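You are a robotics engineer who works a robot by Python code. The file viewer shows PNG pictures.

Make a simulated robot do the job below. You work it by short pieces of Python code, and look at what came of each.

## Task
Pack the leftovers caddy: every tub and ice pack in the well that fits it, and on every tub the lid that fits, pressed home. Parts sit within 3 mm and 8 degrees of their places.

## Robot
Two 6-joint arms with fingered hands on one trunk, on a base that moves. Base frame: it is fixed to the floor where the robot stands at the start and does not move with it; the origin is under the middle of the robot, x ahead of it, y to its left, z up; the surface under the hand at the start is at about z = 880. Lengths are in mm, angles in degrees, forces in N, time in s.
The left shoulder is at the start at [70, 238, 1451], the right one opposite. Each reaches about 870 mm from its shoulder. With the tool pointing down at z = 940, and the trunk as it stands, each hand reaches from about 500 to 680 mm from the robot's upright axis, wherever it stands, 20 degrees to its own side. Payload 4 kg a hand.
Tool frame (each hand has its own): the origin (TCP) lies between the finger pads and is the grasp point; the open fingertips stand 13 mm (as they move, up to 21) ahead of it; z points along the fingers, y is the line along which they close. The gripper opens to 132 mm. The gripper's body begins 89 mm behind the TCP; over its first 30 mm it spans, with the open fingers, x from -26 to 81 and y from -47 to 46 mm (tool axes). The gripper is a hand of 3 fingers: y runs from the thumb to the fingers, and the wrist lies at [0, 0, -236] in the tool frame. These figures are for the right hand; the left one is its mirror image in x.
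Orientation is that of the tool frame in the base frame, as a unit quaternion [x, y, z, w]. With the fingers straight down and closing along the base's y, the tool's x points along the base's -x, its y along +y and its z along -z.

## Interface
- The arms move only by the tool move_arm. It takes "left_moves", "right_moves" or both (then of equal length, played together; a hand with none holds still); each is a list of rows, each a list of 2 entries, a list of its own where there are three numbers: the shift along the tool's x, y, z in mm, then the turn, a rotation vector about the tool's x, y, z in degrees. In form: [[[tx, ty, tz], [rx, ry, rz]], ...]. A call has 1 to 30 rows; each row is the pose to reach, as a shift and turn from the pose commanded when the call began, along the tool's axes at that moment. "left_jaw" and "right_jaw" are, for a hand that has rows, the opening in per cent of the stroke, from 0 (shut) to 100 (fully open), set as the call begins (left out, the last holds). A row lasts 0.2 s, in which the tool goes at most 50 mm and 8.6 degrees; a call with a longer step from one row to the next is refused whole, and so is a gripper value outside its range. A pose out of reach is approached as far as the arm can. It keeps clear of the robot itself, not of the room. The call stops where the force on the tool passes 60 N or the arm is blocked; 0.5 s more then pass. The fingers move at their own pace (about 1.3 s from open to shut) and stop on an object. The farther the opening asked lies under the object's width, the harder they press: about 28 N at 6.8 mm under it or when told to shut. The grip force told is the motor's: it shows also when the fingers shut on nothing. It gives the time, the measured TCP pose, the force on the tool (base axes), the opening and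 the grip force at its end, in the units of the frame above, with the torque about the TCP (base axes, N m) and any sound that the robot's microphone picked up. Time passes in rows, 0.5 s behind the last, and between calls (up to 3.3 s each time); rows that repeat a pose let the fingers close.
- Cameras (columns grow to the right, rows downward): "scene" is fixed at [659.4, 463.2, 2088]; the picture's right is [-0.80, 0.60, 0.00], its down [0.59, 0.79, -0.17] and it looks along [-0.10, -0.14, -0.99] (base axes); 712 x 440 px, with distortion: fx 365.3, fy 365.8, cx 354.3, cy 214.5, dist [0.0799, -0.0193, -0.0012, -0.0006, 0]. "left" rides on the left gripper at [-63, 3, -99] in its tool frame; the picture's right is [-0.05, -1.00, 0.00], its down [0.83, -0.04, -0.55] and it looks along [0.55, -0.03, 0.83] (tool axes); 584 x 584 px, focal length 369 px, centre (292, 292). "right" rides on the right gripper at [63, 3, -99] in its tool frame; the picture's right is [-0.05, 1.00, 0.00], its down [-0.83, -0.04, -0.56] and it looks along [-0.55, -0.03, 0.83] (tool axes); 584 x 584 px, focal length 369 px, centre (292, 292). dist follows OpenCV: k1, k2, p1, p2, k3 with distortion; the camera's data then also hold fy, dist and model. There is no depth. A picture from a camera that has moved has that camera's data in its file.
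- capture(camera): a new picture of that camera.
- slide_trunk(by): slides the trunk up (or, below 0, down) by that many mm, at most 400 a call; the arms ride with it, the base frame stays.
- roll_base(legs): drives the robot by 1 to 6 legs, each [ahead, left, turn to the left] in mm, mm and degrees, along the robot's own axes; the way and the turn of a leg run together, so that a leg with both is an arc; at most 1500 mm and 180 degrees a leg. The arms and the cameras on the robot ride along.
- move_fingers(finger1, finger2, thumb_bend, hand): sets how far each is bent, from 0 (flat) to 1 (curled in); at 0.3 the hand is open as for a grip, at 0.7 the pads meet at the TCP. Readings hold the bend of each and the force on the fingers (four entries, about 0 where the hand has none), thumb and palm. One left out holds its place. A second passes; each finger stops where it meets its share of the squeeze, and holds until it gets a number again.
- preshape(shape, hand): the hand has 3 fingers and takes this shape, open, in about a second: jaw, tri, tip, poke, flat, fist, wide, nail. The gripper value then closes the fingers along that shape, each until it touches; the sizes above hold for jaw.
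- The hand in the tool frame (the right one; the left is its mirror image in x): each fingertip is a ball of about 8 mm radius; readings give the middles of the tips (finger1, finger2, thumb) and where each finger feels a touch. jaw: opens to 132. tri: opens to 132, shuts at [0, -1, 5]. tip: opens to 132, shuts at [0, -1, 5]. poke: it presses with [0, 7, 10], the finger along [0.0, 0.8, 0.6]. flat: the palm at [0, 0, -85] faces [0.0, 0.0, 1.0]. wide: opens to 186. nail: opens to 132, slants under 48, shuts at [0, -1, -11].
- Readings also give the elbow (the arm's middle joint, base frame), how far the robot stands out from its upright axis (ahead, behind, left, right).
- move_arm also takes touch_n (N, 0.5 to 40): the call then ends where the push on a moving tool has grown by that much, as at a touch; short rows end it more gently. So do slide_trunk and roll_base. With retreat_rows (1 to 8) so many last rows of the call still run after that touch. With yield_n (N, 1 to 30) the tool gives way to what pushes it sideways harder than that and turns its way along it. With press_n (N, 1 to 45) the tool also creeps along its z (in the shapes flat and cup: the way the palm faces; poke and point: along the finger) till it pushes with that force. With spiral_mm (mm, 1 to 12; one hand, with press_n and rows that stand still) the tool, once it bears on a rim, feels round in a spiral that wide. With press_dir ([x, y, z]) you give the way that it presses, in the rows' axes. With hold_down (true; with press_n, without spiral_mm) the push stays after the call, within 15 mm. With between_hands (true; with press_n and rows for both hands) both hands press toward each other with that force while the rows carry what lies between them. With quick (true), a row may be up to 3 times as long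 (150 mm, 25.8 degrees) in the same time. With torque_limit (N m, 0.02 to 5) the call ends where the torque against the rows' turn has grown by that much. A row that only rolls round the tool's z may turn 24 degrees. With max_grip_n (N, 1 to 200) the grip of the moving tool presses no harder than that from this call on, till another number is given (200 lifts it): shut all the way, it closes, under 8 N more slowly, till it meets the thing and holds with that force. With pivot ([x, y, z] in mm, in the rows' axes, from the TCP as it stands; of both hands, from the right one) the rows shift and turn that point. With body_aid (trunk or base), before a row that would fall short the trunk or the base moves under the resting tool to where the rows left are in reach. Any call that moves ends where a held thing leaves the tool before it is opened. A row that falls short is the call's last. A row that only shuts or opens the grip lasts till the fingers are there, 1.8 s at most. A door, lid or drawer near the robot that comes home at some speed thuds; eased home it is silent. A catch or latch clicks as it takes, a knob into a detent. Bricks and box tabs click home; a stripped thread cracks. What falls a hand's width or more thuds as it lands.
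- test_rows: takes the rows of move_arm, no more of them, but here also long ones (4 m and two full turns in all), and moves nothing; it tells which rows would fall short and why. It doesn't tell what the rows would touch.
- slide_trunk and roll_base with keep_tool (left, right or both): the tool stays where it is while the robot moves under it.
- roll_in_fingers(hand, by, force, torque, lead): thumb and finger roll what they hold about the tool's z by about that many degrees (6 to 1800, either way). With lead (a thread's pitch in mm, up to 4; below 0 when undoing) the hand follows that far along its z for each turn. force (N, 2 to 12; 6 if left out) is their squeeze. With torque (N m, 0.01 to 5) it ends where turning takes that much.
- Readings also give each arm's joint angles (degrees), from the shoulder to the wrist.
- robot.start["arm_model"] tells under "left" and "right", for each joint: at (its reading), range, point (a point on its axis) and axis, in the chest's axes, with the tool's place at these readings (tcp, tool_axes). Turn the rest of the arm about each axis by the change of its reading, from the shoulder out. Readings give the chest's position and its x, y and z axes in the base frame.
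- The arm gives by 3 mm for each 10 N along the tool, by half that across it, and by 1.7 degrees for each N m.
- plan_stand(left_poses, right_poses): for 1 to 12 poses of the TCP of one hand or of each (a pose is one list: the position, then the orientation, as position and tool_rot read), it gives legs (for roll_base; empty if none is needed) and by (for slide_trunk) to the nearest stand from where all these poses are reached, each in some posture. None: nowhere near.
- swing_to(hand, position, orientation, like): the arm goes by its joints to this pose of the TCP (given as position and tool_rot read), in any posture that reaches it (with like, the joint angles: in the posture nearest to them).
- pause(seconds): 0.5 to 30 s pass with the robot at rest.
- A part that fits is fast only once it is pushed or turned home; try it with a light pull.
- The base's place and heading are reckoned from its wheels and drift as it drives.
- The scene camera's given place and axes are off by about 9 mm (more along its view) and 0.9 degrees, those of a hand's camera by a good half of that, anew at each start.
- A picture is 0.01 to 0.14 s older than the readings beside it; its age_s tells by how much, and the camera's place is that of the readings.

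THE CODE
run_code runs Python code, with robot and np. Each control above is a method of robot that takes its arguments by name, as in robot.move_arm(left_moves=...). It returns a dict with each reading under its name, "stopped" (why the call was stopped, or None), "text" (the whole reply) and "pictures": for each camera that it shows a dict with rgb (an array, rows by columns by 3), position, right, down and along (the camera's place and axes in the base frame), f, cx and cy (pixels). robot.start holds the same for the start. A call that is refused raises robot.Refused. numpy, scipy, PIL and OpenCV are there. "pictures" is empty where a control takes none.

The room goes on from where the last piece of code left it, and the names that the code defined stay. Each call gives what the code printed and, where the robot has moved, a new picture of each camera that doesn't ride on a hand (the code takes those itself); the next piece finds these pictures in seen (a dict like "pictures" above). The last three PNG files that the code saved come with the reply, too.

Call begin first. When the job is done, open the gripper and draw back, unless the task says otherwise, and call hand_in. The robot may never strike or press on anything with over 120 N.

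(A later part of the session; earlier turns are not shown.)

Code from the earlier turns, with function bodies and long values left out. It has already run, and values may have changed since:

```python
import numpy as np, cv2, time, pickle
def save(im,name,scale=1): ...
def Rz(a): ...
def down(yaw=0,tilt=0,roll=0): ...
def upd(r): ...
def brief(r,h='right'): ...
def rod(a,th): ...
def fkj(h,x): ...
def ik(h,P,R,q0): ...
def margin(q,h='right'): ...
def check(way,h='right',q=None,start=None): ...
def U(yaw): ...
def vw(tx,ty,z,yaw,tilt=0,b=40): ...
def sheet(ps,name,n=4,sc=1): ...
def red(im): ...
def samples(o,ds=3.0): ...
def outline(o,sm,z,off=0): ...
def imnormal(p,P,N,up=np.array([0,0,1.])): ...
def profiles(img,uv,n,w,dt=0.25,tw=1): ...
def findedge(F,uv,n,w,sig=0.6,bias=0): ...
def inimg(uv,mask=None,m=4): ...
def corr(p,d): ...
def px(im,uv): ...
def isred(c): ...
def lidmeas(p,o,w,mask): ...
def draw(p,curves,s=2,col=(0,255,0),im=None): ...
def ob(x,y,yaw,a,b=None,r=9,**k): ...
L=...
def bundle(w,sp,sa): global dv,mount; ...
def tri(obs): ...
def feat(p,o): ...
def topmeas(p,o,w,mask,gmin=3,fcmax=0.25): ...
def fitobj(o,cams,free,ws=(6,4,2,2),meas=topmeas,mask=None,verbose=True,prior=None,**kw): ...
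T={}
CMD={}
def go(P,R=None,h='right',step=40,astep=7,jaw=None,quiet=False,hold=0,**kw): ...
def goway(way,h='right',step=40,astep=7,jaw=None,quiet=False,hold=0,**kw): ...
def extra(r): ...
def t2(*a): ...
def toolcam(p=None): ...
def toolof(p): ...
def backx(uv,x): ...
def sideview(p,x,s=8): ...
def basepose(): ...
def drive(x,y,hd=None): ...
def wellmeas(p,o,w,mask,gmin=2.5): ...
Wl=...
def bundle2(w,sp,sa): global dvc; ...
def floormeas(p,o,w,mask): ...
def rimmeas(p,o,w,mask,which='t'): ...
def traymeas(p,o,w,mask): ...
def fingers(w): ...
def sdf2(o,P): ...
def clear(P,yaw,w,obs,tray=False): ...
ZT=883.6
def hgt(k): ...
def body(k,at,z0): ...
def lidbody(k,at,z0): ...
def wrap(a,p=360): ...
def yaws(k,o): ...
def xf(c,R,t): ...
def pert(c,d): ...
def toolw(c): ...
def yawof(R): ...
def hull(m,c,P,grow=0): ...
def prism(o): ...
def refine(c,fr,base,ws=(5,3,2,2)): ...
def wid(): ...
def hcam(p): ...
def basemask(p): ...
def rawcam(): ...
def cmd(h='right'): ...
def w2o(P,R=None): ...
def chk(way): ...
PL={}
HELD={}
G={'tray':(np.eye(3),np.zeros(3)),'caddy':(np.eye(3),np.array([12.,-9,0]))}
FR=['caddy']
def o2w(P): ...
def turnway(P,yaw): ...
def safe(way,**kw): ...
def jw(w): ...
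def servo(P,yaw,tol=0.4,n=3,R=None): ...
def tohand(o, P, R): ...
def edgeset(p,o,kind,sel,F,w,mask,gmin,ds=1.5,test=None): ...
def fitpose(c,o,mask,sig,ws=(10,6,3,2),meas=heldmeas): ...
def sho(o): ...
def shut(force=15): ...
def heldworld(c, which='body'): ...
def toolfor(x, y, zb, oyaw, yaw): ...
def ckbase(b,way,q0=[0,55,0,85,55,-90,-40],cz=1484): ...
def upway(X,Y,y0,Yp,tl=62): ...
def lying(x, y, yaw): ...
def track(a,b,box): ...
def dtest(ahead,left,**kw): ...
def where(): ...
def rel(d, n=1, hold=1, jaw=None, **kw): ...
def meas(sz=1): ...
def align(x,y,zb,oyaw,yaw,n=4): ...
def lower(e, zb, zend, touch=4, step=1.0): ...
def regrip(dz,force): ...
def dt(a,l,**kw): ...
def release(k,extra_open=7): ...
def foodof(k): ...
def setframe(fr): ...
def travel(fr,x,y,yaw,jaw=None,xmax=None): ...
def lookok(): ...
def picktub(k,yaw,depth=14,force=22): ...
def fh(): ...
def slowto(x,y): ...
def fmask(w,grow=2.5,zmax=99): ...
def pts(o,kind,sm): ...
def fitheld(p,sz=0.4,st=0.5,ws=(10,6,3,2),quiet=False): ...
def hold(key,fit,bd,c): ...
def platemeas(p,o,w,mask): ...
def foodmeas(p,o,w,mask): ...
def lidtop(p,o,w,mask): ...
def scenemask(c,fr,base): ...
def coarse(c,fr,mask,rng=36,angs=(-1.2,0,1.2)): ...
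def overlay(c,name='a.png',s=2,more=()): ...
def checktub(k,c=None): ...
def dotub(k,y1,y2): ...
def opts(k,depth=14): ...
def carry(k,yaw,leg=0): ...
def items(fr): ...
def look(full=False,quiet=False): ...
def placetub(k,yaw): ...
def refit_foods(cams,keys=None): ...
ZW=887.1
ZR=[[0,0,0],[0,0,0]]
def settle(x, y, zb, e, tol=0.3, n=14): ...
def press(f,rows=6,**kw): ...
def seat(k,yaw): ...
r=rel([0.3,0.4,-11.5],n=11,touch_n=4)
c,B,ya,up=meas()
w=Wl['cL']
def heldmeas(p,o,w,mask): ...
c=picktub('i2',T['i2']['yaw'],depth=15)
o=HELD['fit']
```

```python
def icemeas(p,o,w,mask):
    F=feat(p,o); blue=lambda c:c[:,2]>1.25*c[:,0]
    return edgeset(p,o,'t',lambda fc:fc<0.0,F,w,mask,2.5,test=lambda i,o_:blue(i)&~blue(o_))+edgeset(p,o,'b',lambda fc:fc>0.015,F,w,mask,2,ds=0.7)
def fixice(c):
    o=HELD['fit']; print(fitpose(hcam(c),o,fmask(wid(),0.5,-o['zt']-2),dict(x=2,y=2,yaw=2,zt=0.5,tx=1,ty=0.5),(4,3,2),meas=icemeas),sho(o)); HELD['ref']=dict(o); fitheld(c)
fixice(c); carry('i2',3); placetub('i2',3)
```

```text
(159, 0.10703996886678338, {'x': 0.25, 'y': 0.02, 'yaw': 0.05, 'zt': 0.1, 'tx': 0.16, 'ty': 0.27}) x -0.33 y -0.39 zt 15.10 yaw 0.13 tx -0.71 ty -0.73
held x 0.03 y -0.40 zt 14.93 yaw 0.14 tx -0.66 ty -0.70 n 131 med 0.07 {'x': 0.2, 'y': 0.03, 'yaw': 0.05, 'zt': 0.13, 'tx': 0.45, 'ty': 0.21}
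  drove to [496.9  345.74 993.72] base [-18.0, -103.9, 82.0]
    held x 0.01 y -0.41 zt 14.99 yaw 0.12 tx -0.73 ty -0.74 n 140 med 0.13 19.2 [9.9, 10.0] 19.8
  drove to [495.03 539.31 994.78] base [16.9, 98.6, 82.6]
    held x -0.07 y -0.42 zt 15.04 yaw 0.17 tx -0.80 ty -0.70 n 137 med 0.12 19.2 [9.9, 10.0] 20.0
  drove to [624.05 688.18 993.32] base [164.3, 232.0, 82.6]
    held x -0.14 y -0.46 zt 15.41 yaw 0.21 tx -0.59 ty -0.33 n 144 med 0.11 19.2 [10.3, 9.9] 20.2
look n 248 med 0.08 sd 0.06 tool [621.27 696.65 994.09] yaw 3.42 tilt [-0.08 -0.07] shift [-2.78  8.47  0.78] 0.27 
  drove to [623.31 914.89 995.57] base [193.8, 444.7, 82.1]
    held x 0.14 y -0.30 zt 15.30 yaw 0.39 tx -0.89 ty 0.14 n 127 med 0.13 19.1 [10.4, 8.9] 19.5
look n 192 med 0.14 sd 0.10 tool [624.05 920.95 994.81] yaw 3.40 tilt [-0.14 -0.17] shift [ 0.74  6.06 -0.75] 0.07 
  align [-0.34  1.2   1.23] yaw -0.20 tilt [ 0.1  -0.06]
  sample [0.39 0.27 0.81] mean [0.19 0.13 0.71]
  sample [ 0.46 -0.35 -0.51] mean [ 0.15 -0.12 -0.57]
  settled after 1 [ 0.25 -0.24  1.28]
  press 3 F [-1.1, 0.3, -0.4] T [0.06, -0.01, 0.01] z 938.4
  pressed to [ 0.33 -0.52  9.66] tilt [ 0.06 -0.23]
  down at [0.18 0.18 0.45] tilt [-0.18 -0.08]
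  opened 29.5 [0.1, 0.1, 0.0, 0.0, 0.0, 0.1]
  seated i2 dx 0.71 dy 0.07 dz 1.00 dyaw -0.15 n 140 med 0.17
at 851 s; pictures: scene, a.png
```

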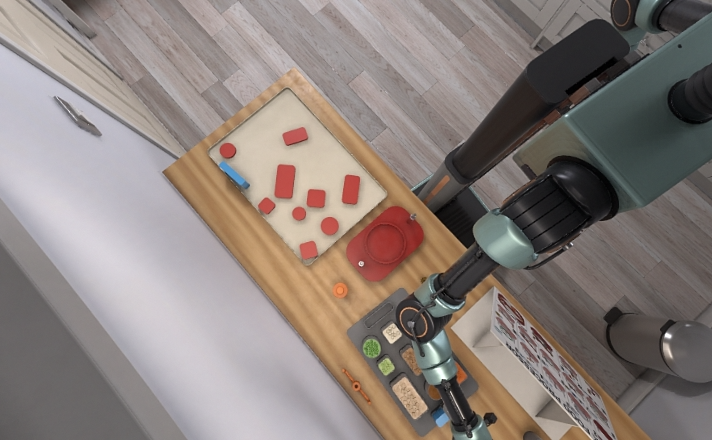

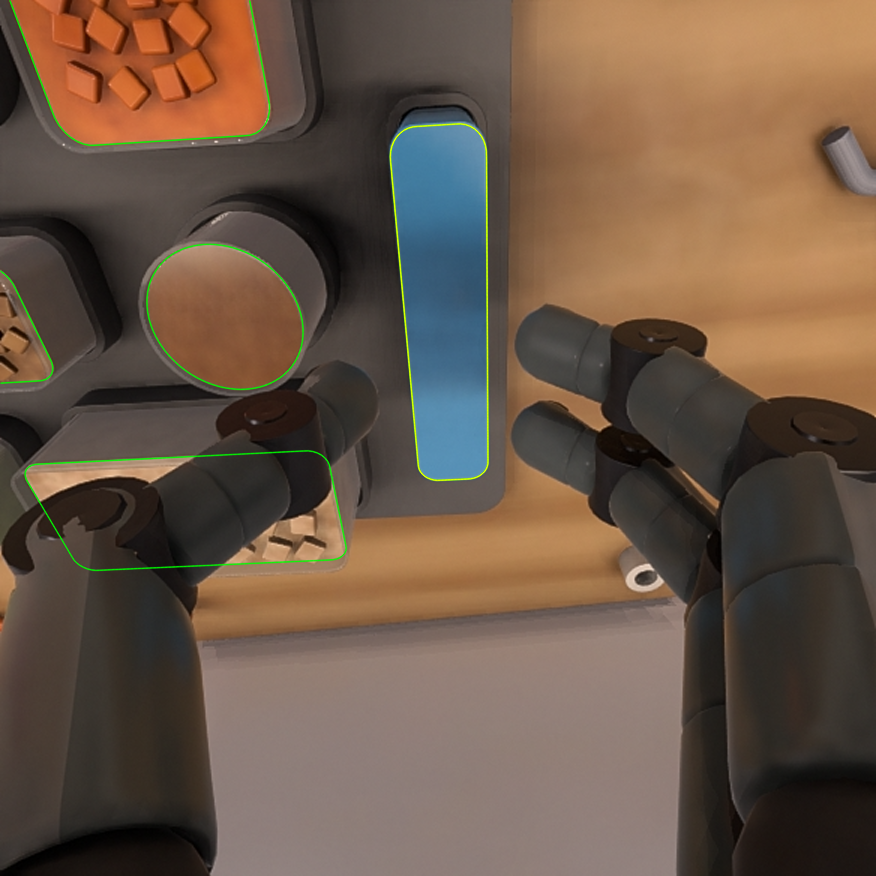

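```python
c=picktub('i1',T['i1']['yaw'],depth=10); fixice(c); overlay(c,'b.png',1); carry('i1',3); placetub('i1',3)
```

```text
base [149.7, -462.7, 80.5] stop None
base [155.1, -489.5, 82.8] stop None
look n 582 med 0.10 sd 0.12 tool [ 780.25  -31.67 1111.17] yaw 105.35 tilt [-0.1   0.07] shift [ -1.63 -14.52  -0.57] 0.41 
  hover err [0.29 0.31 1.  ]
  at grip err [-0.67 -1.76  0.59]
  at grip err [ 0.7  -0.07 -0.91]
right P [ 802.3 -146.7  928.6] ypr [95.84  0.08  0.09] F [0.0, -0.2, -0.2] T [-0.01, -0.01, 0.05] w 17.2 g 22.1 stop None
   fingers [10.1, 10.5, 0.0, 0.0, 20.8, 0.0] [[11.8, 16.3, 5.0], [-11.9, 15.9, 4.8], [0.1, -17.4, 3.7]]
    pred x 0.24 y 0.68 zt 10.69 yaw -0.30 tx -0.09 ty -0.04
    held x 1.19 y 0.36 zt 11.17 yaw -0.17 tx -1.07 ty 0.04 n 110 med 0.08 17.2 [10.1, 10.5] 20.8
    held x 0.28 y 0.37 zt 11.20 yaw -0.19 tx -1.13 ty -0.63 n 113 med 0.10 17.2 [10.3, 10.5] 20.7
    held x 0.29 y 0.40 zt 11.10 yaw -0.16 tx -1.26 ty -0.62 n 127 med 0.13 17.2 [10.2, 10.4] 20.6
(155, 0.21176776756848723, {'x': 0.26, 'y': 0.04, 'yaw': 0.08, 'zt': 0.16, 'tx': 0.26, 'ty': 0.29}) x 0.04 y 0.41 zt 11.35 yaw -0.18 tx -1.28 ty -0.44
held x 0.28 y 0.40 zt 11.21 yaw -0.17 tx -1.29 ty -0.51 n 128 med 0.16 {'x': 0.25, 'y': 0.03, 'yaw': 0.06, 'zt': 0.16, 'tx': 0.46, 'ty': 0.25}
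  drove to [ 496.92  337.18 1001.11] base [-70.2, -98.7, 82.6]
    held x 0.31 y -0.26 zt 11.18 yaw -0.06 tx -0.98 ty -0.21 n 135 med 0.13 16.9 [10.4, 9.8] 20.2
  drove to [ 500.35  541.26 1001.63] base [-35.4, 113.9, 82.6]
    held x 0.35 y -0.33 zt 11.19 yaw 0.01 tx -0.41 ty -0.03 n 138 med 0.12 16.9 [10.6, 9.9] 20.2
  drove to [ 638.86  595.16 1001.77] base [111.4, 150.8, 82.5]
    held x 0.13 y -0.29 zt 11.47 yaw -0.02 tx -0.33 ty 0.15 n 146 med 0.11 16.9 [10.5, 9.8] 20.2
look n 125 med 0.09 sd 0.10 tool [ 630.16  612.52 1001.22] yaw 3.27 tilt [0.06 0.05] shift [-8.7  17.36 -0.55] 0.63 
  align [1.04 0.27 0.6 ] yaw -0.01 tilt [-0.85  0.14]
  align [ 0.08  0.94 -0.23] yaw -0.03 tilt [ 0.32 -0.13]
  sample [ 0.62 -1.73  0.53] mean [ 0.31 -0.86  0.56]
  sample [ 0.38 -0.09 -0.93] mean [ 0.13 -0.03 -0.71]
  settled after 0 [ 0.4  -0.14 -0.94]
  press 3 F [-1.8, -0.9, 0.6] T [0.02, -0.03, 0.01] z 943.8
  pressed to [ 1.3  -0.1  11.72] tilt [-0.87 -0.11]
  align [-0.07 -1.33 -0.2 ] yaw -0.29 tilt [0.19 0.33]
  align [ 0.65  1.04 -0.04] yaw 0.16 tilt [-0.08 -0.22]
  sample [-0.25  0.28  0.95] mean [-0.13  0.14  0.78]
  sample [-0.44 -0.3  -0.74] mean [-0.15 -0.1  -0.65]
  settled after 1 [ 0.24  0.3  -0.24]
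  press 3 F [-0.8, -1.4, -1.0] T [-0.01, 0.01, 0.02] z 939.8
  pressed to [-0.43  0.42  8.28] tilt [-0.15 -0.29]
  down at [-0.06  0.53  0.35] tilt [-0.17  0.01]
  opened 28.5 [0.3, 0.2, 0.0, 0.1, 0.0, 0.0]
  seated i1 dx 0.06 dy 0.90 dz 0.51 dyaw -0.02 n 150 med 0.14
at 913 s; pictures: scene, b.png, a.png
```

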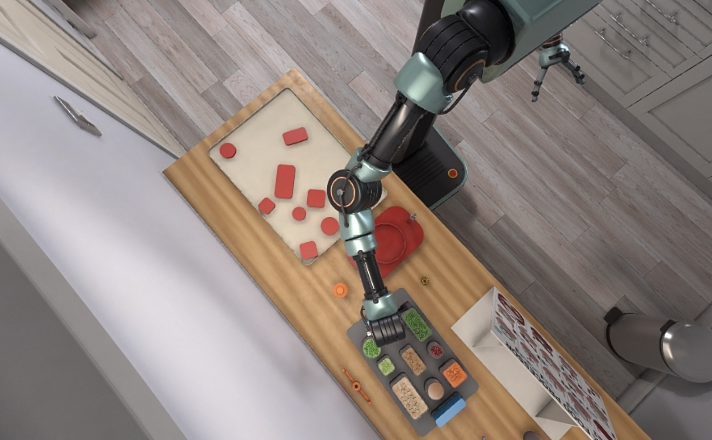

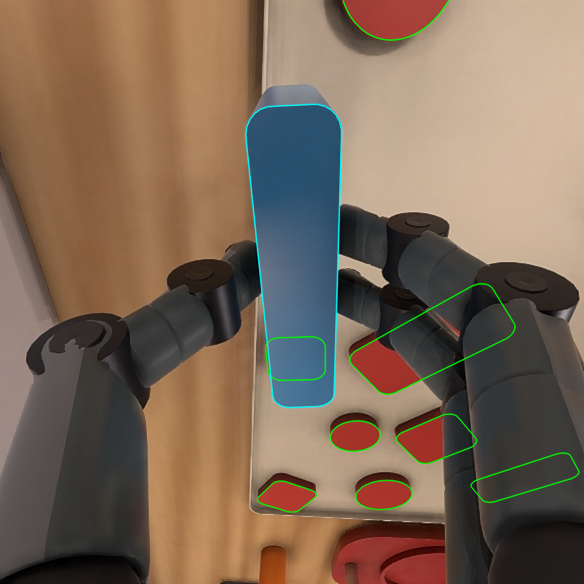

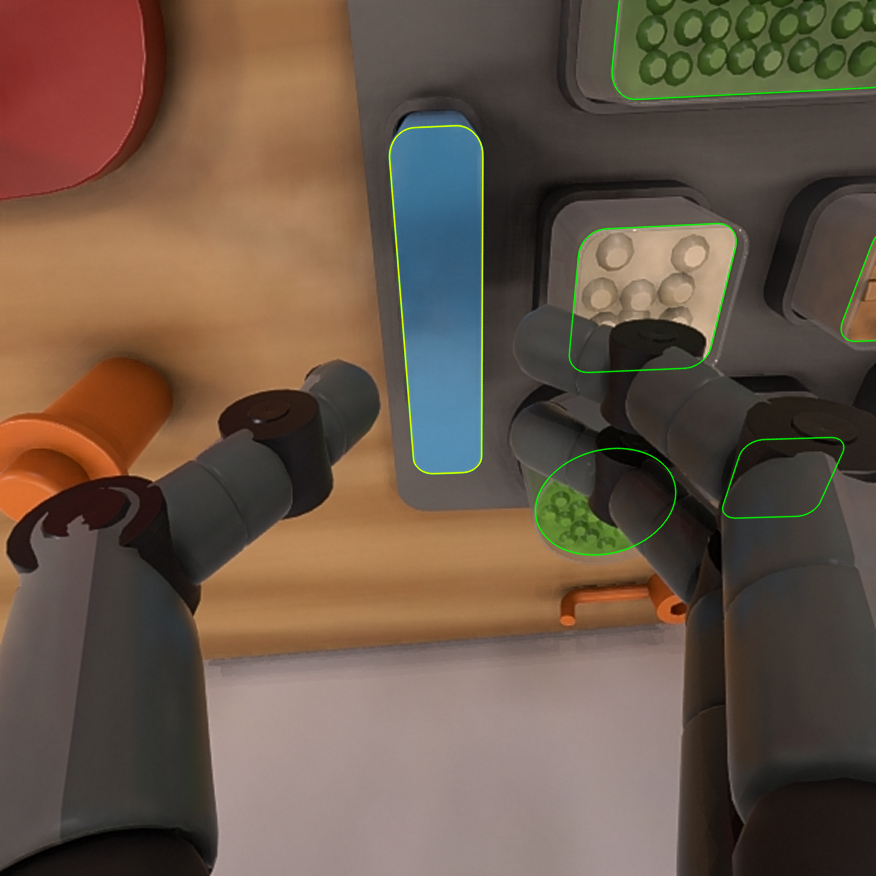

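```python
VS=[]
def survey(st,way):
    travel('caddy',*st,yawof(way[0][1]),jaw=100)
    for P,R in way: safe(turnway(P,yawof(R)),quiet=True,hold=1); VS.append(lookok())
survey((630,690),[vw(630,720,1045,90,0,20),vw(630,700,1045,20,0,30),vw(630,690,1040,-40,0,20),vw(630,700,1040,-90,0,20)])
survey((630,830),[vw(630,850,1045,-90,0,20),vw(630,850,1045,-35,0,30),vw(630,850,1045,25,0,30),vw(630,870,1045,90,0,20)])
refit_foods(VS); c=look(); overlay(VS[4])
```

```text
base [189.5, 233.0, 82.2] stop None
look n 961 med 0.12 sd 0.12 tool [ 622.46  698.74 1110.34] yaw 90.09 tilt [-0.07  0.01] shift [-0.78  2.66  0.67] 0.00 
base [212.5, 369.0, 82.5] stop None
look n 909 med 0.10 sd 0.11 tool [ 627.25  835.28 1113.35] yaw -90.25 tilt [-0.12 -0.03] shift [1.57 2.29 0.2 ] 0.08 
rS n 597 med 0.12 d [ 0.02  0.02  0.02 -0.03 -0.06  0.02] off well 0.13 0.77 0.27
cS n 293 med 0.14 d [ 0.    0.05  0.05 -0.09] off well 0.74 0.34 0.00
sM n 366 med 0.07 d [ 0.02 -0.03 -0.1   0.01  0.04 -0.  ] off well 0.22 0.71 0.27
sS n 271 med 0.08 d [ 0.1   0.05 -0.09  0.12 -0.07  0.  ] off well 0.29 -0.59 -0.39
rM n 587 med 0.14 d [-0.03  0.04  0.26 -0.1  -0.2  -0.04] off well 0.04 0.53 0.12
sL n 389 med 0.11 d [-0.03  0.    0.02 -0.03 -0.07  0.  ] off well 0.54 -0.04 -0.03
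cM n 296 med 0.09 d [ 0.03  0.01 -0.07  0.04] off well 0.23 0.34 0.00
rL n 653 med 0.11 d [ 0.02 -0.09 -0.04  0.09 -0.26 -0.03] off well -0.13 -0.82 -0.05
cL n 327 med 0.09 d [ 0.03 -0.01 -0.16  0.16] off well 0.91 0.03 0.00
i2 n 484 med 0.09 d [-0.34 -0.04  0.05  0.49  0.22  0.03] off well 0.37 0.03 -0.12
i1 n 448 med 0.07 d [-0.22 -0.01  0.1   0.37  0.05  0.09] off well -0.16 0.90 0.07
look n 512 med 0.08 sd 0.08 tool [ 631.05  849.92 1045.06] yaw 90.34 tilt [-0.19  0.11] shift [ 0.1  -0.17 -0.07] -0.00
at 940 s; pictures: scene, a.png
```

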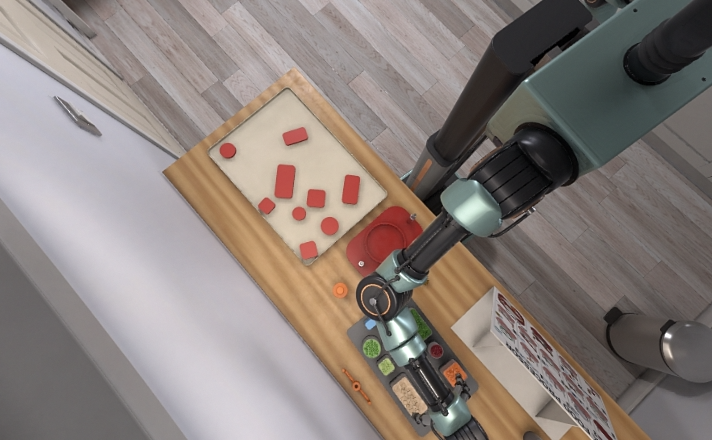

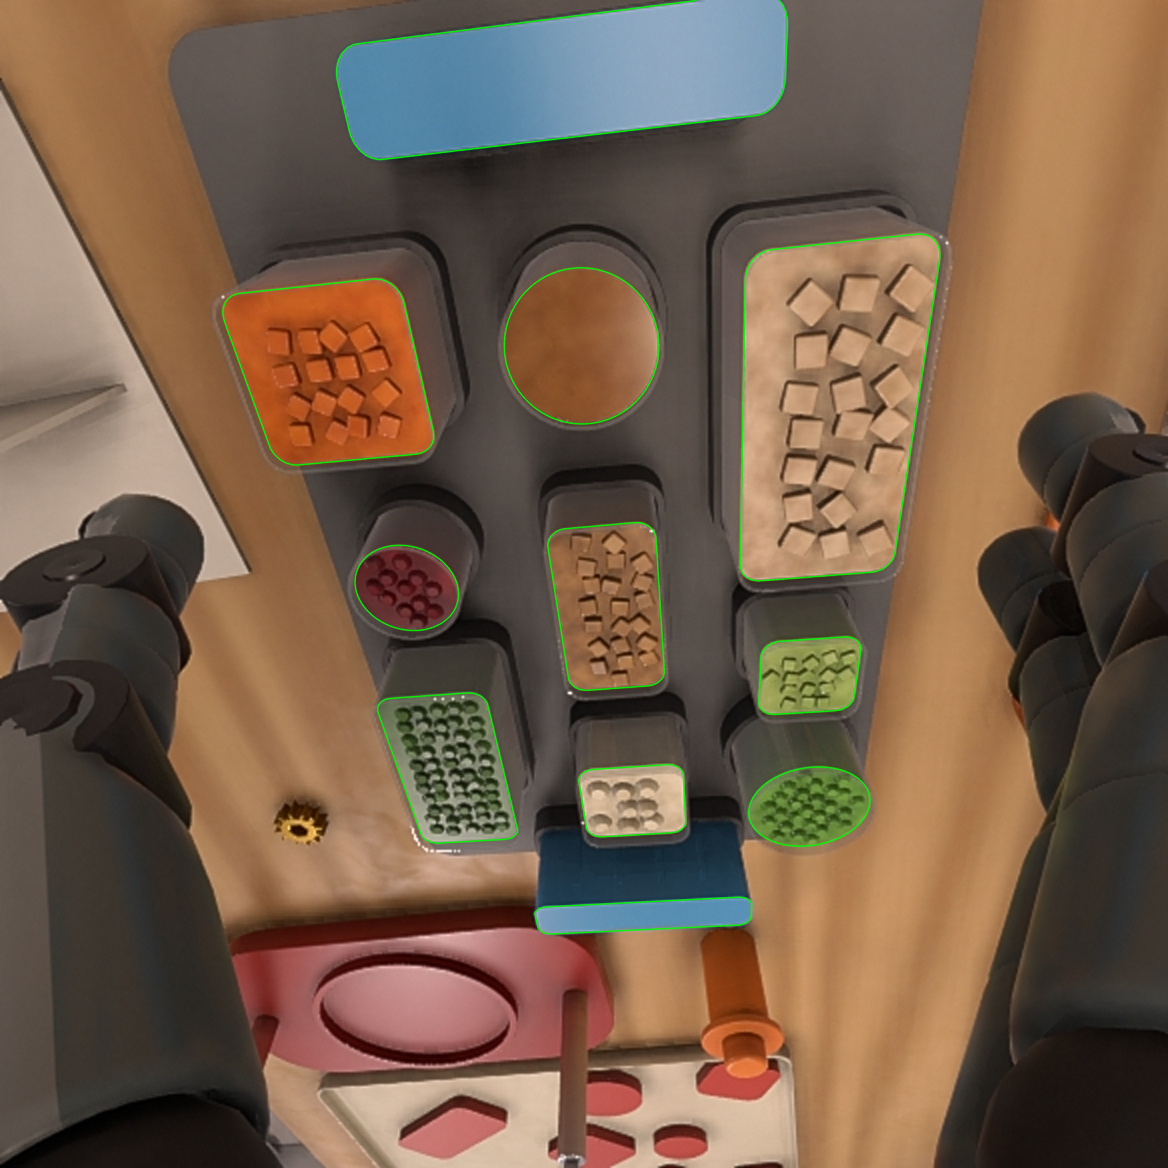

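```python
def lidapproach(k,yaw,opening=10,off=None):
    o=L[k]
    travel('tray',o['x'],o['y'],yaw,jaw=jw(o['b']+opening),xmax=Wl[k]['x'])
    if off is None: off=U(yaw+90)*(-(o['a']/2+8-np.sqrt((o['a']/2+8)**2-144))/2 if o['round'] else 0)
    P=np.array([o['x'],o['y'],ZT+13.3])+off
    safe([(P+[0,0,60],down(yaw))],quiet=True,step=30,hold=1); c=lookok()
    print('  lid',fitpose(c,o,fmask(wid()),dict(x=2,y=2,yaw=2),ws=(6,4,2),meas=lidmeas)[:2],sho(o)); P=np.array([o['x'],o['y'],ZT+13.3])+off
    for i in range(3):
        safe([(P+[0,0,14],down(yaw))],quiet=True,step=15,hold=1); c=lookok(); Pw,Rw=toolw(c); tl=np.degrees(Rw[:2,2]); print('  hover err',Pw-P-[0,0,14],tl)
        if np.abs(tl).max()<0.3: break
    r=rel(P+[0,0,3]-cmd()[0],n=5,touch_n=3); c=lookok(); e=cmd()[0]-P; print('  low err',e,r['stopped'])
    if np.hypot(*e[:2])>1.0: rel(-e*[1,1,0],touch_n=3); c=lookok(); print('  low err',cmd()[0]-P)
    r=rel([0,0,-7],n=10,touch_n=3); c=lookok(); print('  touch at',cmd()[0]-P,bool(r['stopped']),r['right_wrist_force'],r['right_finger forces'],r['right_fingertips'])
    return c
c=lidapproach('rS',L['rS']['yaw']-180); overlay(c)
```

```text
base [-25.3, -436.7, 81.6] stop None
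base [-23.9, -474.4, 81.9] stop None
look n 288 med 0.08 sd 0.19 tool [ 542.39  -35.13 1111.62] yaw -15.74 tilt [-0.03 -0.03] shift [ -1.02 -11.65  -0.24] 0.66 
  lid (56, 0.10722937910607644) x 542.03 y -23.61 zt 892.61 yaw 164.45 tx 0.00 ty 0.00
  hover err [-1.59  2.67  0.27] [-0.18 -0.13]
look n 130 med 0.31 sd 0.26 tool [543.16 -23.5  899.4 ] yaw -15.32 tilt [-0.11 -0.09] shift [ 0.87  0.13 -0.83] -0.12 BAD
Traceback (most recent call last):
  File "code85", line 16, in <module>
    c=lidapproach('rS',L['rS']['yaw']-180); overlay(c)
  File "code85", line 12, in lidapproach
    r=rel(P+[0,0,3]-cmd()[0],n=5,touch_n=3); c=lookok(); e=cmd()[0]-P; print('  low err',e,r['stopped'])
                                               ~~~~~~^^
RuntimeError: localisation
at 955 s; pictures: scene, a.png
```

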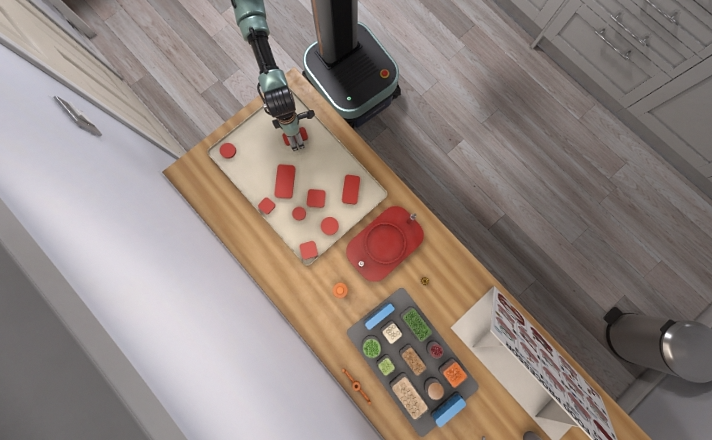

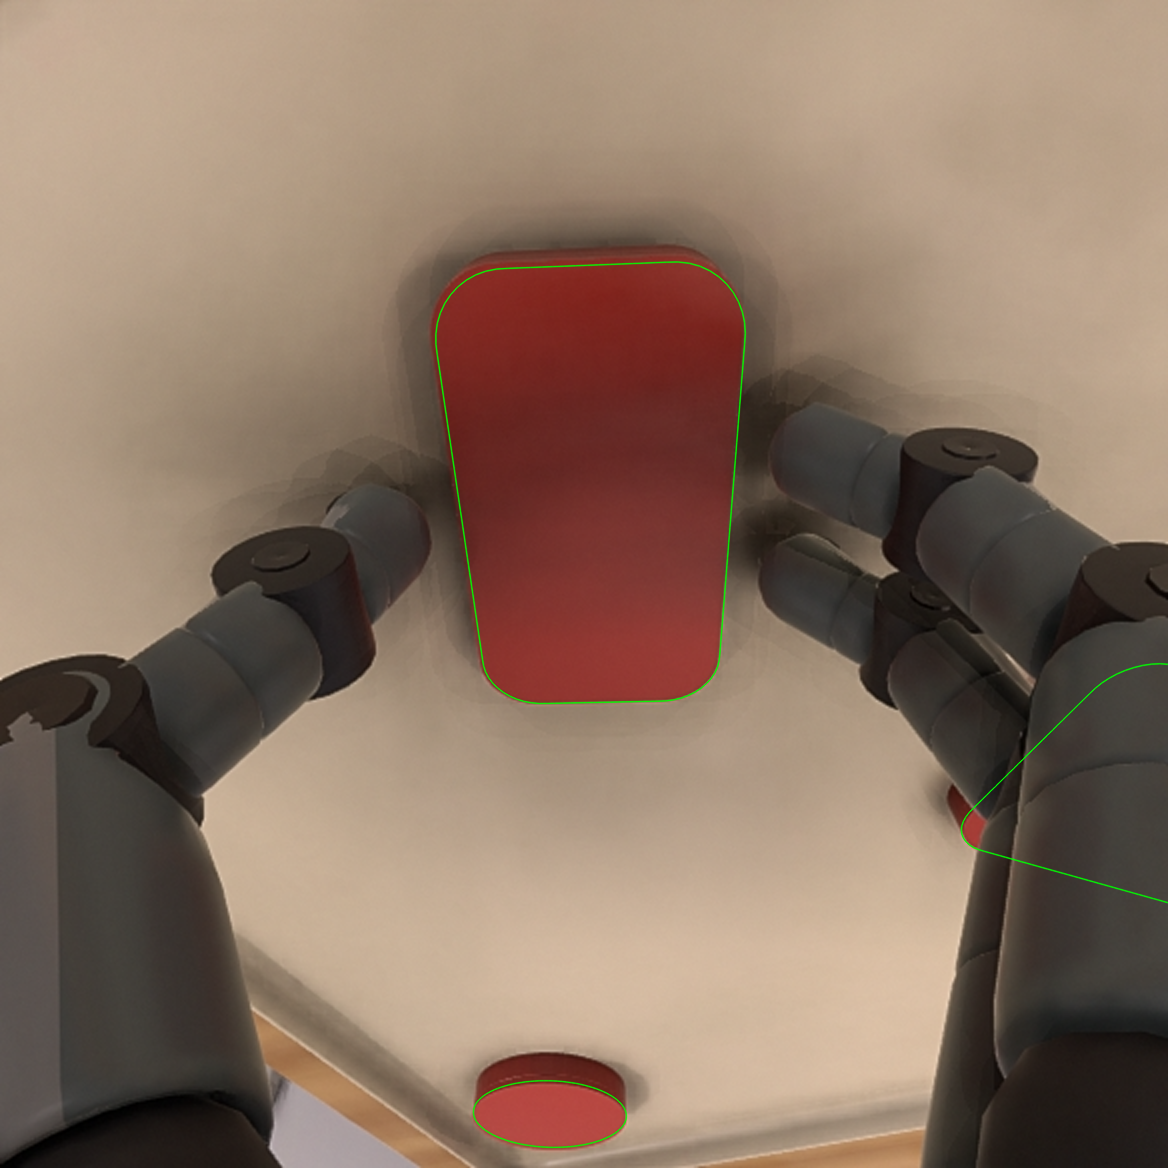

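```python
src=open('lib9.py').read(); a=src.index('def look('); b_=src.index('def cmd(')
exec(src[a:b_].replace('def look(','def _look(').replace('med<0.3','med<0.55').replace('n>60','n>45'))
def lidmeas2(p,o,w,mask):
    if ((np.array([o['x'],o['y'],o['zt']])-p['position'])@p['along'])<60: return []
    im=p['rgb'].astype(np.float32); F=np.ascontiguousarray(im[...,1]-im[...,0]); rd=lambda c:(c[:,0]>1.5*c[:,1])&(c[:,0]>1.4*c[:,2])&(np.abs(c[:,1]-c[:,2])<20)
    t=lambda i,o_:rd(i)&~rd(o_)
    return edgeset(p,o,'t',lambda fc:fc<-0.02,F,w,mask,3,ds=2,test=t)+edgeset(p,o,'b',lambda fc:fc>0.1,F,w,mask,2,ds=2,test=t)
c=lookok(); o=dict(L['rS'])
print(fitpose(c,o,fmask(wid(),1),dict(x=.5,y=.5,yaw=1,a=1,b=1,r=1,zt=0.3),(3,2,2),meas=lidmeas2),sho(o),o['a'],o['b'],o['r'])
P=np.array([L['rS']['x'],L['rS']['y'],ZT+13.3])
r=rel([0,0,-7],n=10,touch_n=3); c=lookok(); print('  touch at',cmd()[0]-P,bool(r['stopped']),r['right_wrist_force'],r['right_finger forces'],r['right_fingertips'],r.get('right_touch'))
```

```text
(107, 0.06532756972355667, {'x': 0.15, 'y': 0.06, 'yaw': 0.1, 'a': 0.24, 'b': 0.13, 'r': 0.24, 'zt': 0.28}) x 541.94 y -23.60 zt 892.62 yaw 164.41 tx 0.00 ty 0.00 81.40581359332835 45.354527066740204 10.82371664540181
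  touch at [-0.37  0.83  1.98] True [0.0, -0.2, 1.6] [1.4, 0.5, 0.0, 0.1, 0.0, 0.0] [[11.3, 34.7, 6.5], [-12.1, 36.5, 5.8], [-0.7, -35.9, 4.4]] [[11.1, 36.5, 15.2], [-13.0, 36.7, 15.2], None]
at 957 s; pictures: scene
```

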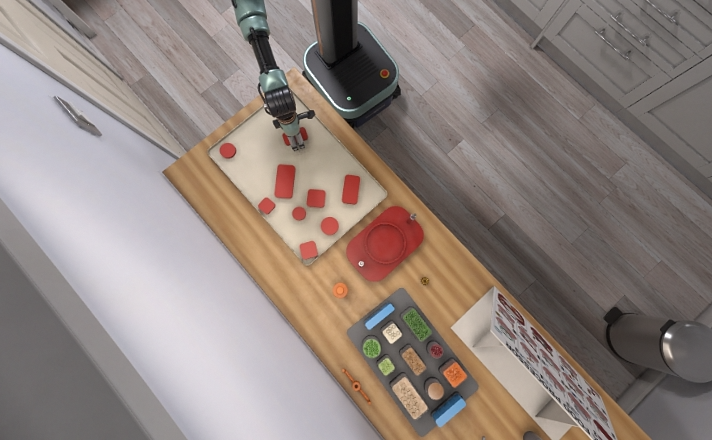

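```python
for j in L: L[j].update(a=L[j]['a']+0.18,b=L[j]['b']+0.18,zb=883.7)
def lidbody(k,at,z0):
    o=body(k,at,0); o.update(a=o['a']+5.38,b=o['b']+5.38,r=10.8,zb=z0,zt=z0+8.9); return o
row=[[0,0,0],[-1.3,0,0]]; r=upd(robot.move_arm(right_moves=[row,row])); CMD.clear()
r=press(8,5); print(r['right_finger forces'],r['right_fingertips'],r.get('right_touch'))
c=lookok(); print(cmd()[0]-P,np.degrees(cmd()[1][:2,2]))
r=upd(robot.move_arm(right_moves=[ZR]*8,right_jaw=0,max_grip_n=10,press_n=6)); CMD.clear(); brief(r); extra(r); print(r['right_finger forces'],r['right_fingertips'],r.get('right_touch'))
c=lookok(); print(cmd()[0]-P)
hold('LrS',L['rS'],L['rS'],c); HELD.pop('ref'); print(sho(HELD['fit']))
def heldmeas(p,o,w,mask,_h=heldmeas):
    return _h(p,o,w,mask) if o.get('col') else lidmeas2(p,o,w,mask)
fitpose.__defaults__=((10,6,3,2),heldmeas)
fh(); overlay(c)
```

```text
press 8 F [-0.3, 0.0, 6.1] T [-0.22, 0.14, 0.02] z 897.9
[0.0, 0.1, 0.0, 0.0, 6.7, 0.0] [[12.3, 36.3, 5.3], [-12.1, 36.5, 5.8], [0.3, -36.5, 3.7]] [None, None, [0.3, -41.3, 14.6]]
[0.15 1.16 1.31] [0.36 1.  ]
right P [ 565.  -131.6  899.1] ypr [-25.54   0.     1.06] F [-0.2, -1.7, 5.9] T [-0.23, 0.13, -0.01] w 42.3 g 10.4 stop None
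[3.7, 4.1, 0.0, 0.0, 13.3, 0.1] [[11.8, 25.1, 4.8], [-11.5, 23.3, 4.4], [0.4, -32.7, 4.0]] [[11.8, 19.5, 4.9], [-11.2, 18.5, 4.9], [0.1, -30.8, 8.1]]
look n 108 med 0.21 sd 0.74 tool [542.86 -20.07 897.78] yaw -16.38 tilt [0.4  0.92] shift [ 0.87  4.71 -0.27] -1.12 BAD
Traceback (most recent call last):
  File "code87", line 9, in <module>
    c=lookok(); print(cmd()[0]-P)
RuntimeError: localisation
at 962 s; pictures: scene, a.png
```

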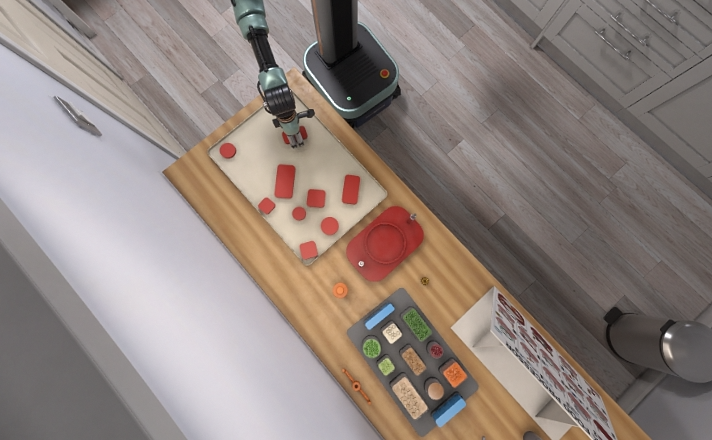

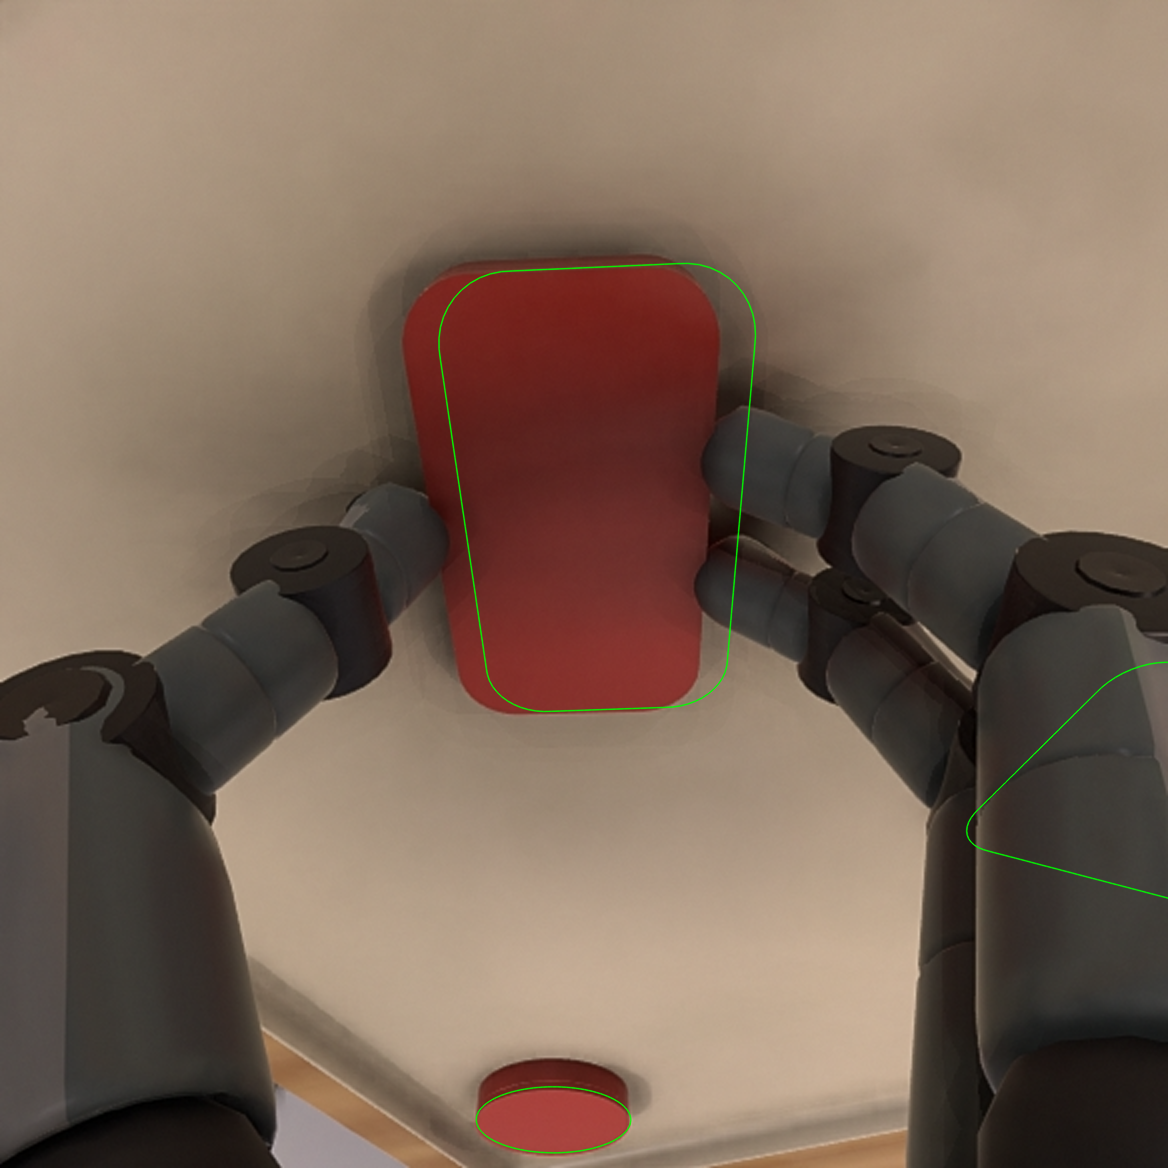

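```python
def heldmeas(p,o,w,mask):
    if o.get('col')=='blue': return icemeas(p,o,w,mask)
    if o.get('col'): return edgeset(p,o,'t',lambda fc:fc<0.2,feat(p,o),w,mask,1.2)
    return lidmeas2(p,o,w,mask)
fitpose.__defaults__=((10,6,3,2),heldmeas)
c=rawcam()[1]; hold('LrS',L['rS'],L['rS'],c); HELD.pop('ref'); HELD['fit']['y']-=4.5; print(sho(HELD['fit'])); fh()
r=rel([0,0,7],n=4); print(r['right_fingertips'],r.get('right_touch')); HELD['fit']['y']+=2; fh(); fh()
upd(robot.pause(seconds=3)); fh()
c=rawcam()[1]; o=HELD['fit']; save(draw(hcam(c),[pts(o,'t',samples(o,1)),pts(o,'b',samples(o,1))],2),'a.png')
```

```text
x -0.28 y -3.45 zt -5.45 yaw 179.71 tx -1.02 ty 0.16
    held x -0.21 y -4.22 zt -4.85 yaw 179.55 tx -0.40 ty 0.00 n 84 med 0.05 42.3 [3.7, 4.1] 13.3
[[11.8, 25.1, 4.8], [-12.1, 25.2, 5.0], [0.4, -32.7, 4.0]] [[12.0, 19.2, 5.1], [-10.9, 19.0, 5.4], [-0.8, -25.8, 5.1]]
    held x -0.22 y -3.76 zt -5.24 yaw 179.62 tx 0.18 ty -0.41 n 86 med 0.06 41.4 [4.3, 4.3] 8.5
    held x -0.23 y -3.77 zt -5.25 yaw 179.62 tx 0.23 ty -0.45 n 86 med 0.06 41.4 [4.3, 4.3] 8.5
    held x -0.23 y -3.76 zt -5.26 yaw 179.62 tx 0.23 ty -0.45 n 85 med 0.06 41.4 [4.3, 4.4] 8.5
at 966 s; pictures: scene, a.png
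```

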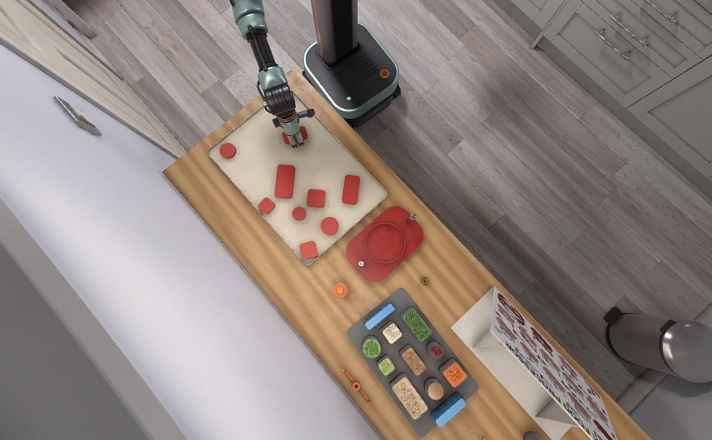

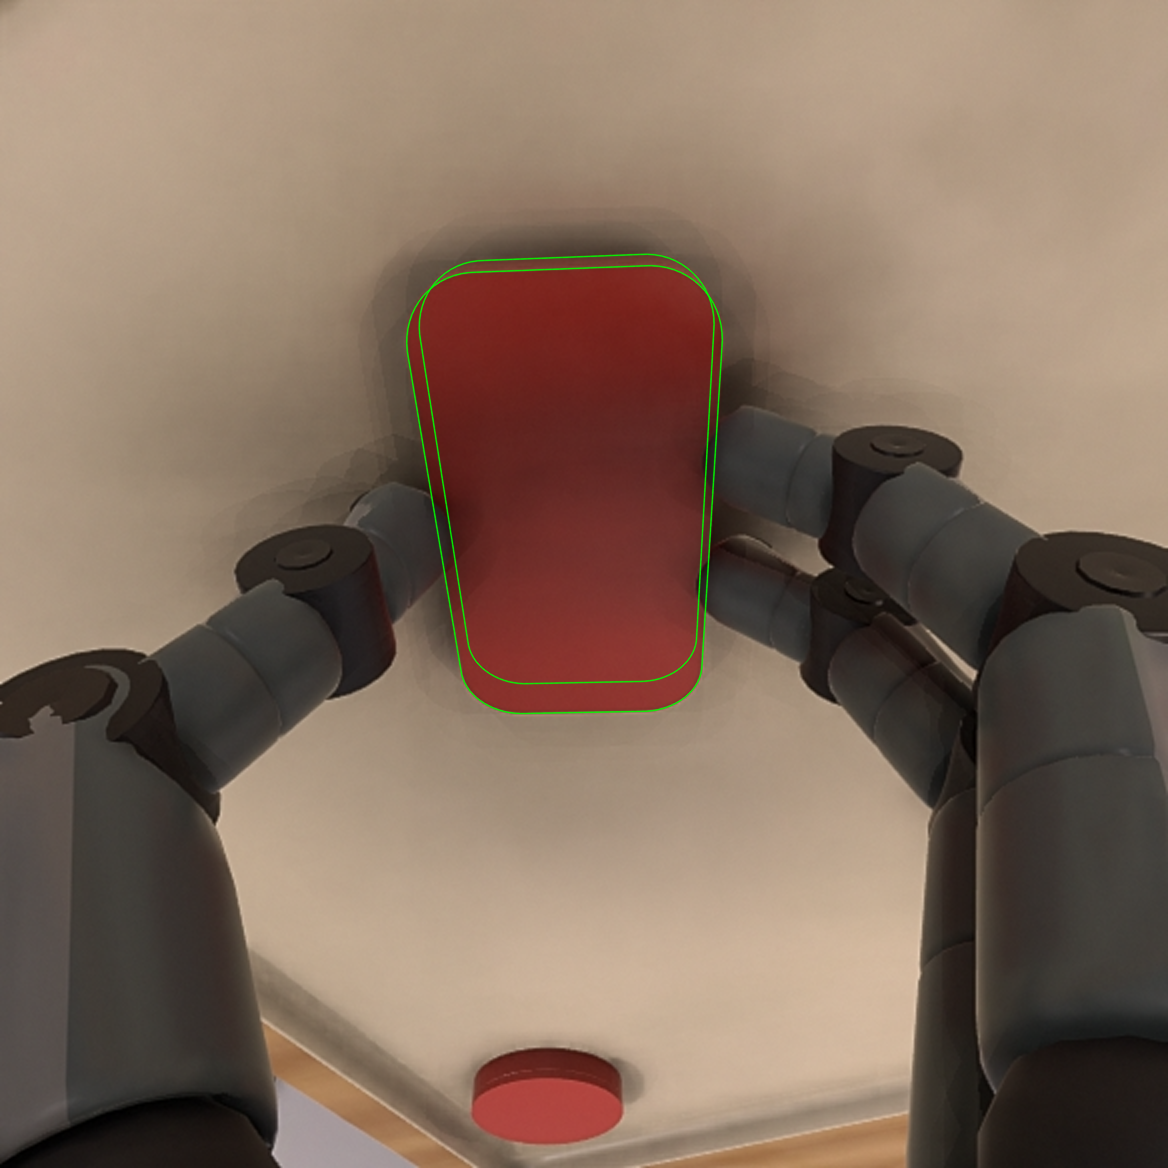

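```python
print('ring top',t2((0,(805,484)),(1,(790,560)),(2,(660,293))),'plate',t2((0,(644,452)),(1,(650,515)),(2,(483,228))))
rel([0,0,9],n=2); fh()
safe(turnway(cmd()[0],93),quiet=True,hold=1); fh(); look()
slowto(530,60); slowto(510,170); slowto(497,320); c=look(); overlay(c,s=1.5)
```

```text
ring top [498.63 457.93 940.4 ] plate [601.19 458.71 898.44]
    held x -0.23 y -3.77 zt -5.42 yaw 179.64 tx 0.28 ty -0.62 n 87 med 0.07 41.4 [4.3, 4.3] 8.5
    held x -0.23 y -3.76 zt -5.41 yaw 179.66 tx 0.49 ty -0.48 n 89 med 0.09 41.4 [4.3, 4.3] 8.4
look n 275 med 0.09 sd 0.24 tool [541.19 -22.88 910.84] yaw 92.81 tilt [-0.05  0.21] shift [0.65 0.2  0.47] 0.08 
  drove to [532.25  57.96 910.61] base [-21.8, -388.1, 81.6]
    held x -0.23 y -3.76 zt -5.44 yaw 179.66 tx 0.53 ty -0.51 n 90 med 0.10 41.4 [4.1, 4.3] 8.4
  drove to [508.51 169.39 910.63] base [-21.6, -276.4, 81.3]
    held x -0.25 y -3.72 zt -5.37 yaw 179.75 tx 0.58 ty -0.62 n 65 med 0.06 41.4 [4.2, 4.4] 8.4
  drove to [499.69 312.78 912.61] base [-7.9, -135.2, 81.3]
    held x -0.25 y -3.74 zt -5.27 yaw 179.67 tx 0.54 ty -0.74 n 48 med 0.06 41.4 [4.2, 4.3] 8.4
look n 35 med 0.15 sd 0.76 tool [495.63 315.55 912.06] yaw 94.15 tilt [-0.05  0.08] shift [-4.06  2.78 -0.55] 1.93 BAD
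at 979 s; pictures: scene, a.png
```

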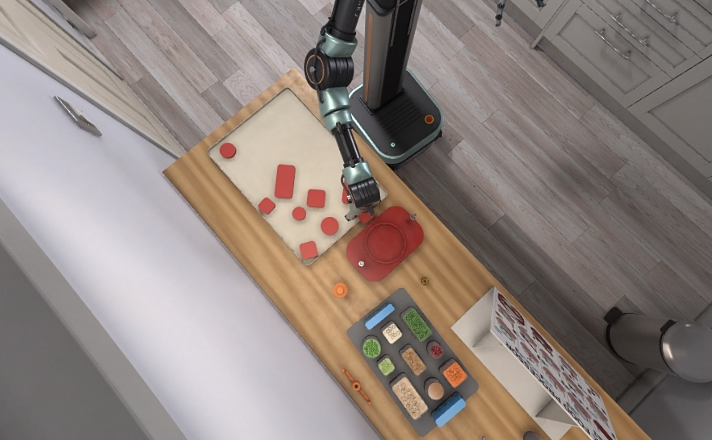

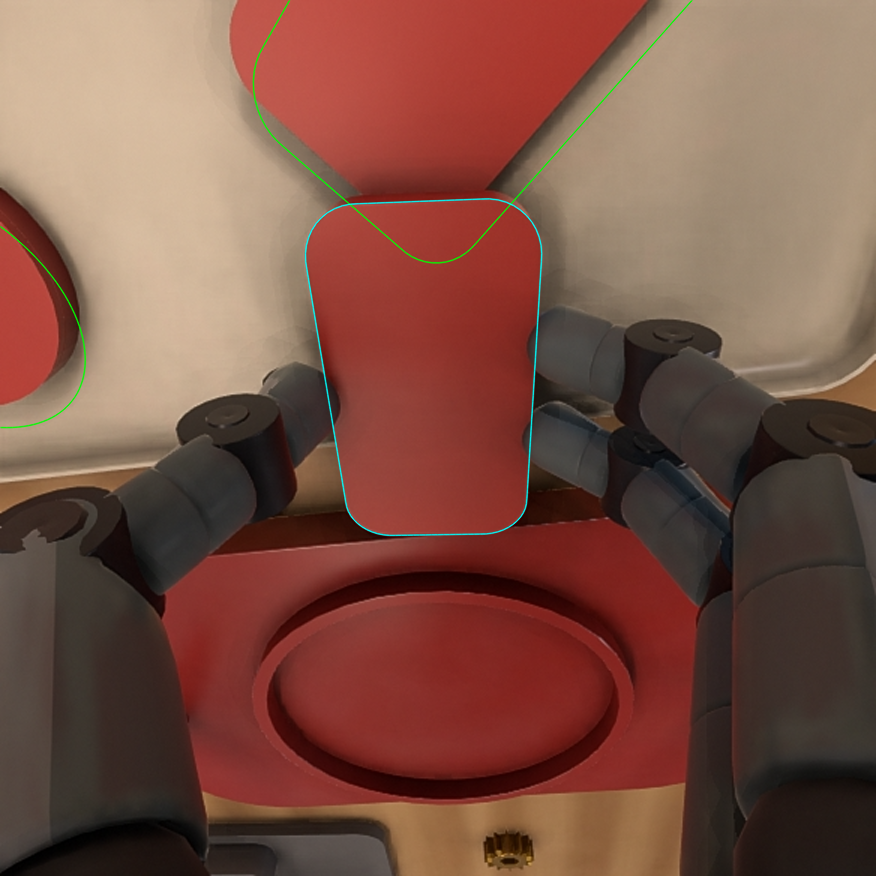

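```python
def setbottom(z):
    c=rawcam()[1]; B=heldworld(c)[0]; rel([0,0,z-B[2]],n=max(1,int(abs(z-B[2])/10)))
def slowto(x,y):
    P=cmd()[0]; d=Rz(-basepose()[2])@G[FR[0]][0]@np.array([x-P[0],y-P[1],0]); z0=HELD['fit']['zt']; w0=wid(); keep=dict(HELD['fit'])
    r=upd(robot.roll_base(legs=[[float(d[0]),float(d[1]),0]],touch_n=8)); CMD.clear(); extra(r)
    print('  drove to',cmd()[0],'base',r['robot x, y, heading'])
    if r['stopped']: raise RuntimeError('drive stopped')
    n,med=fh()
    if n<45 and HELD['key'][0]=='L': HELD['fit'].update(keep); return
    if abs(HELD['fit']['zt']-z0)>1.5 or med>0.4: overlay(rawcam()[1]); raise RuntimeError('slip?')
def carrylid2(k):
    w=PL[k]; setbottom(925); setframe('caddy'); slowto(499,535); setbottom(954)
    if w['y']>760: slowto(max(w['x'],585),690); look(True)
    slowto(w['x'],w['y']-(5 if w['y']>760 else 10))
    c=look(True)
    if not c['good']: overlay(c); raise RuntimeError('localisation')
    if np.hypot(*(cmd()[0][:2]-[w['x'],w['y']]))>22: slowto(w['x'],w['y']); c=look(True)
    return c
HELD['ref']=dict(HELD['fit'],zt=-5.35,tx=0.4,ty=-0.5)
c=carrylid2('rS'); p=PL['rS']
def lidhover(k,yaw):
    p=PL[k]; P,R=toolfor(p['x'],p['y'],951,p['yaw'],yaw); safe([(P,R)],quiet=True,step=15,astep=4,hold=1); c,B,ya,up=meas(); print('  above',B-[p['x'],p['y'],951])
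    r=rel(np.array([p['x'],p['y'],p['zt']+7])-B,n=5,touch_n=4); meas()
    if r['stopped']: raise RuntimeError('touch')
    c,e=align(p['x'],p['y'],p['zt']+3,p['yaw'],yaw,n=3); return settle(p['x'],p['y'],p['zt']+3,e,tol=0.25)
c,B=lidhover('rS',93); overlay(c); print(sho(HELD['fit']))
```

```text
drove to [498.72 539.62 938.23] base [35.0, 102.7, 81.1]
    held x -0.38 y -3.39 zt -5.83 yaw 179.77 tx -0.26 ty 1.68 n 72 med 0.07 40.3 [4.8, 4.0] 8.5
  drove to [624.78 688.08 968.68] base [188.6, 232.1, 81.2]
    held x -0.27 y -3.50 zt -5.46 yaw 179.63 tx 0.72 ty 0.01 n 88 med 0.09 41.4 [4.3, 4.5] 8.5
look n 447 med 0.13 sd 0.04 tool [619.67 704.32 968.6 ] yaw 92.51 tilt [-0.12  0.2 ] shift [-5.12 16.24 -0.08] 0.53 
  drove to [633.02 765.69 968.53] base [211.7, 288.3, 81.2]
    held x -0.24 y -3.56 zt -5.40 yaw 179.65 tx 0.86 ty 0.05 n 90 med 0.07 41.4 [4.5, 4.5] 8.6
look n 328 med 0.13 sd 0.06 tool [631.08 766.47 968.16] yaw 92.45 tilt [-0.05  0.14] shift [-1.93  0.77 -0.37] 0.06 
  above [-1.28 -1.25  1.3 ]
  align [ 0.6  -0.08 -0.27] yaw 0.08 tilt [-0.16 -0.03]
  sample [-0.64  0.44  0.99] mean [-0.32  0.22  0.79]
  sample [ 0.61  0.6  -0.7 ] mean [ 0.2   0.2  -0.63]
  settled after 3 [-0.1   0.12  0.57]
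x -0.24 y -3.55 zt -5.58 yaw 179.65 tx 0.84 ty -0.10
at 998 s; pictures: scene, a.png
```

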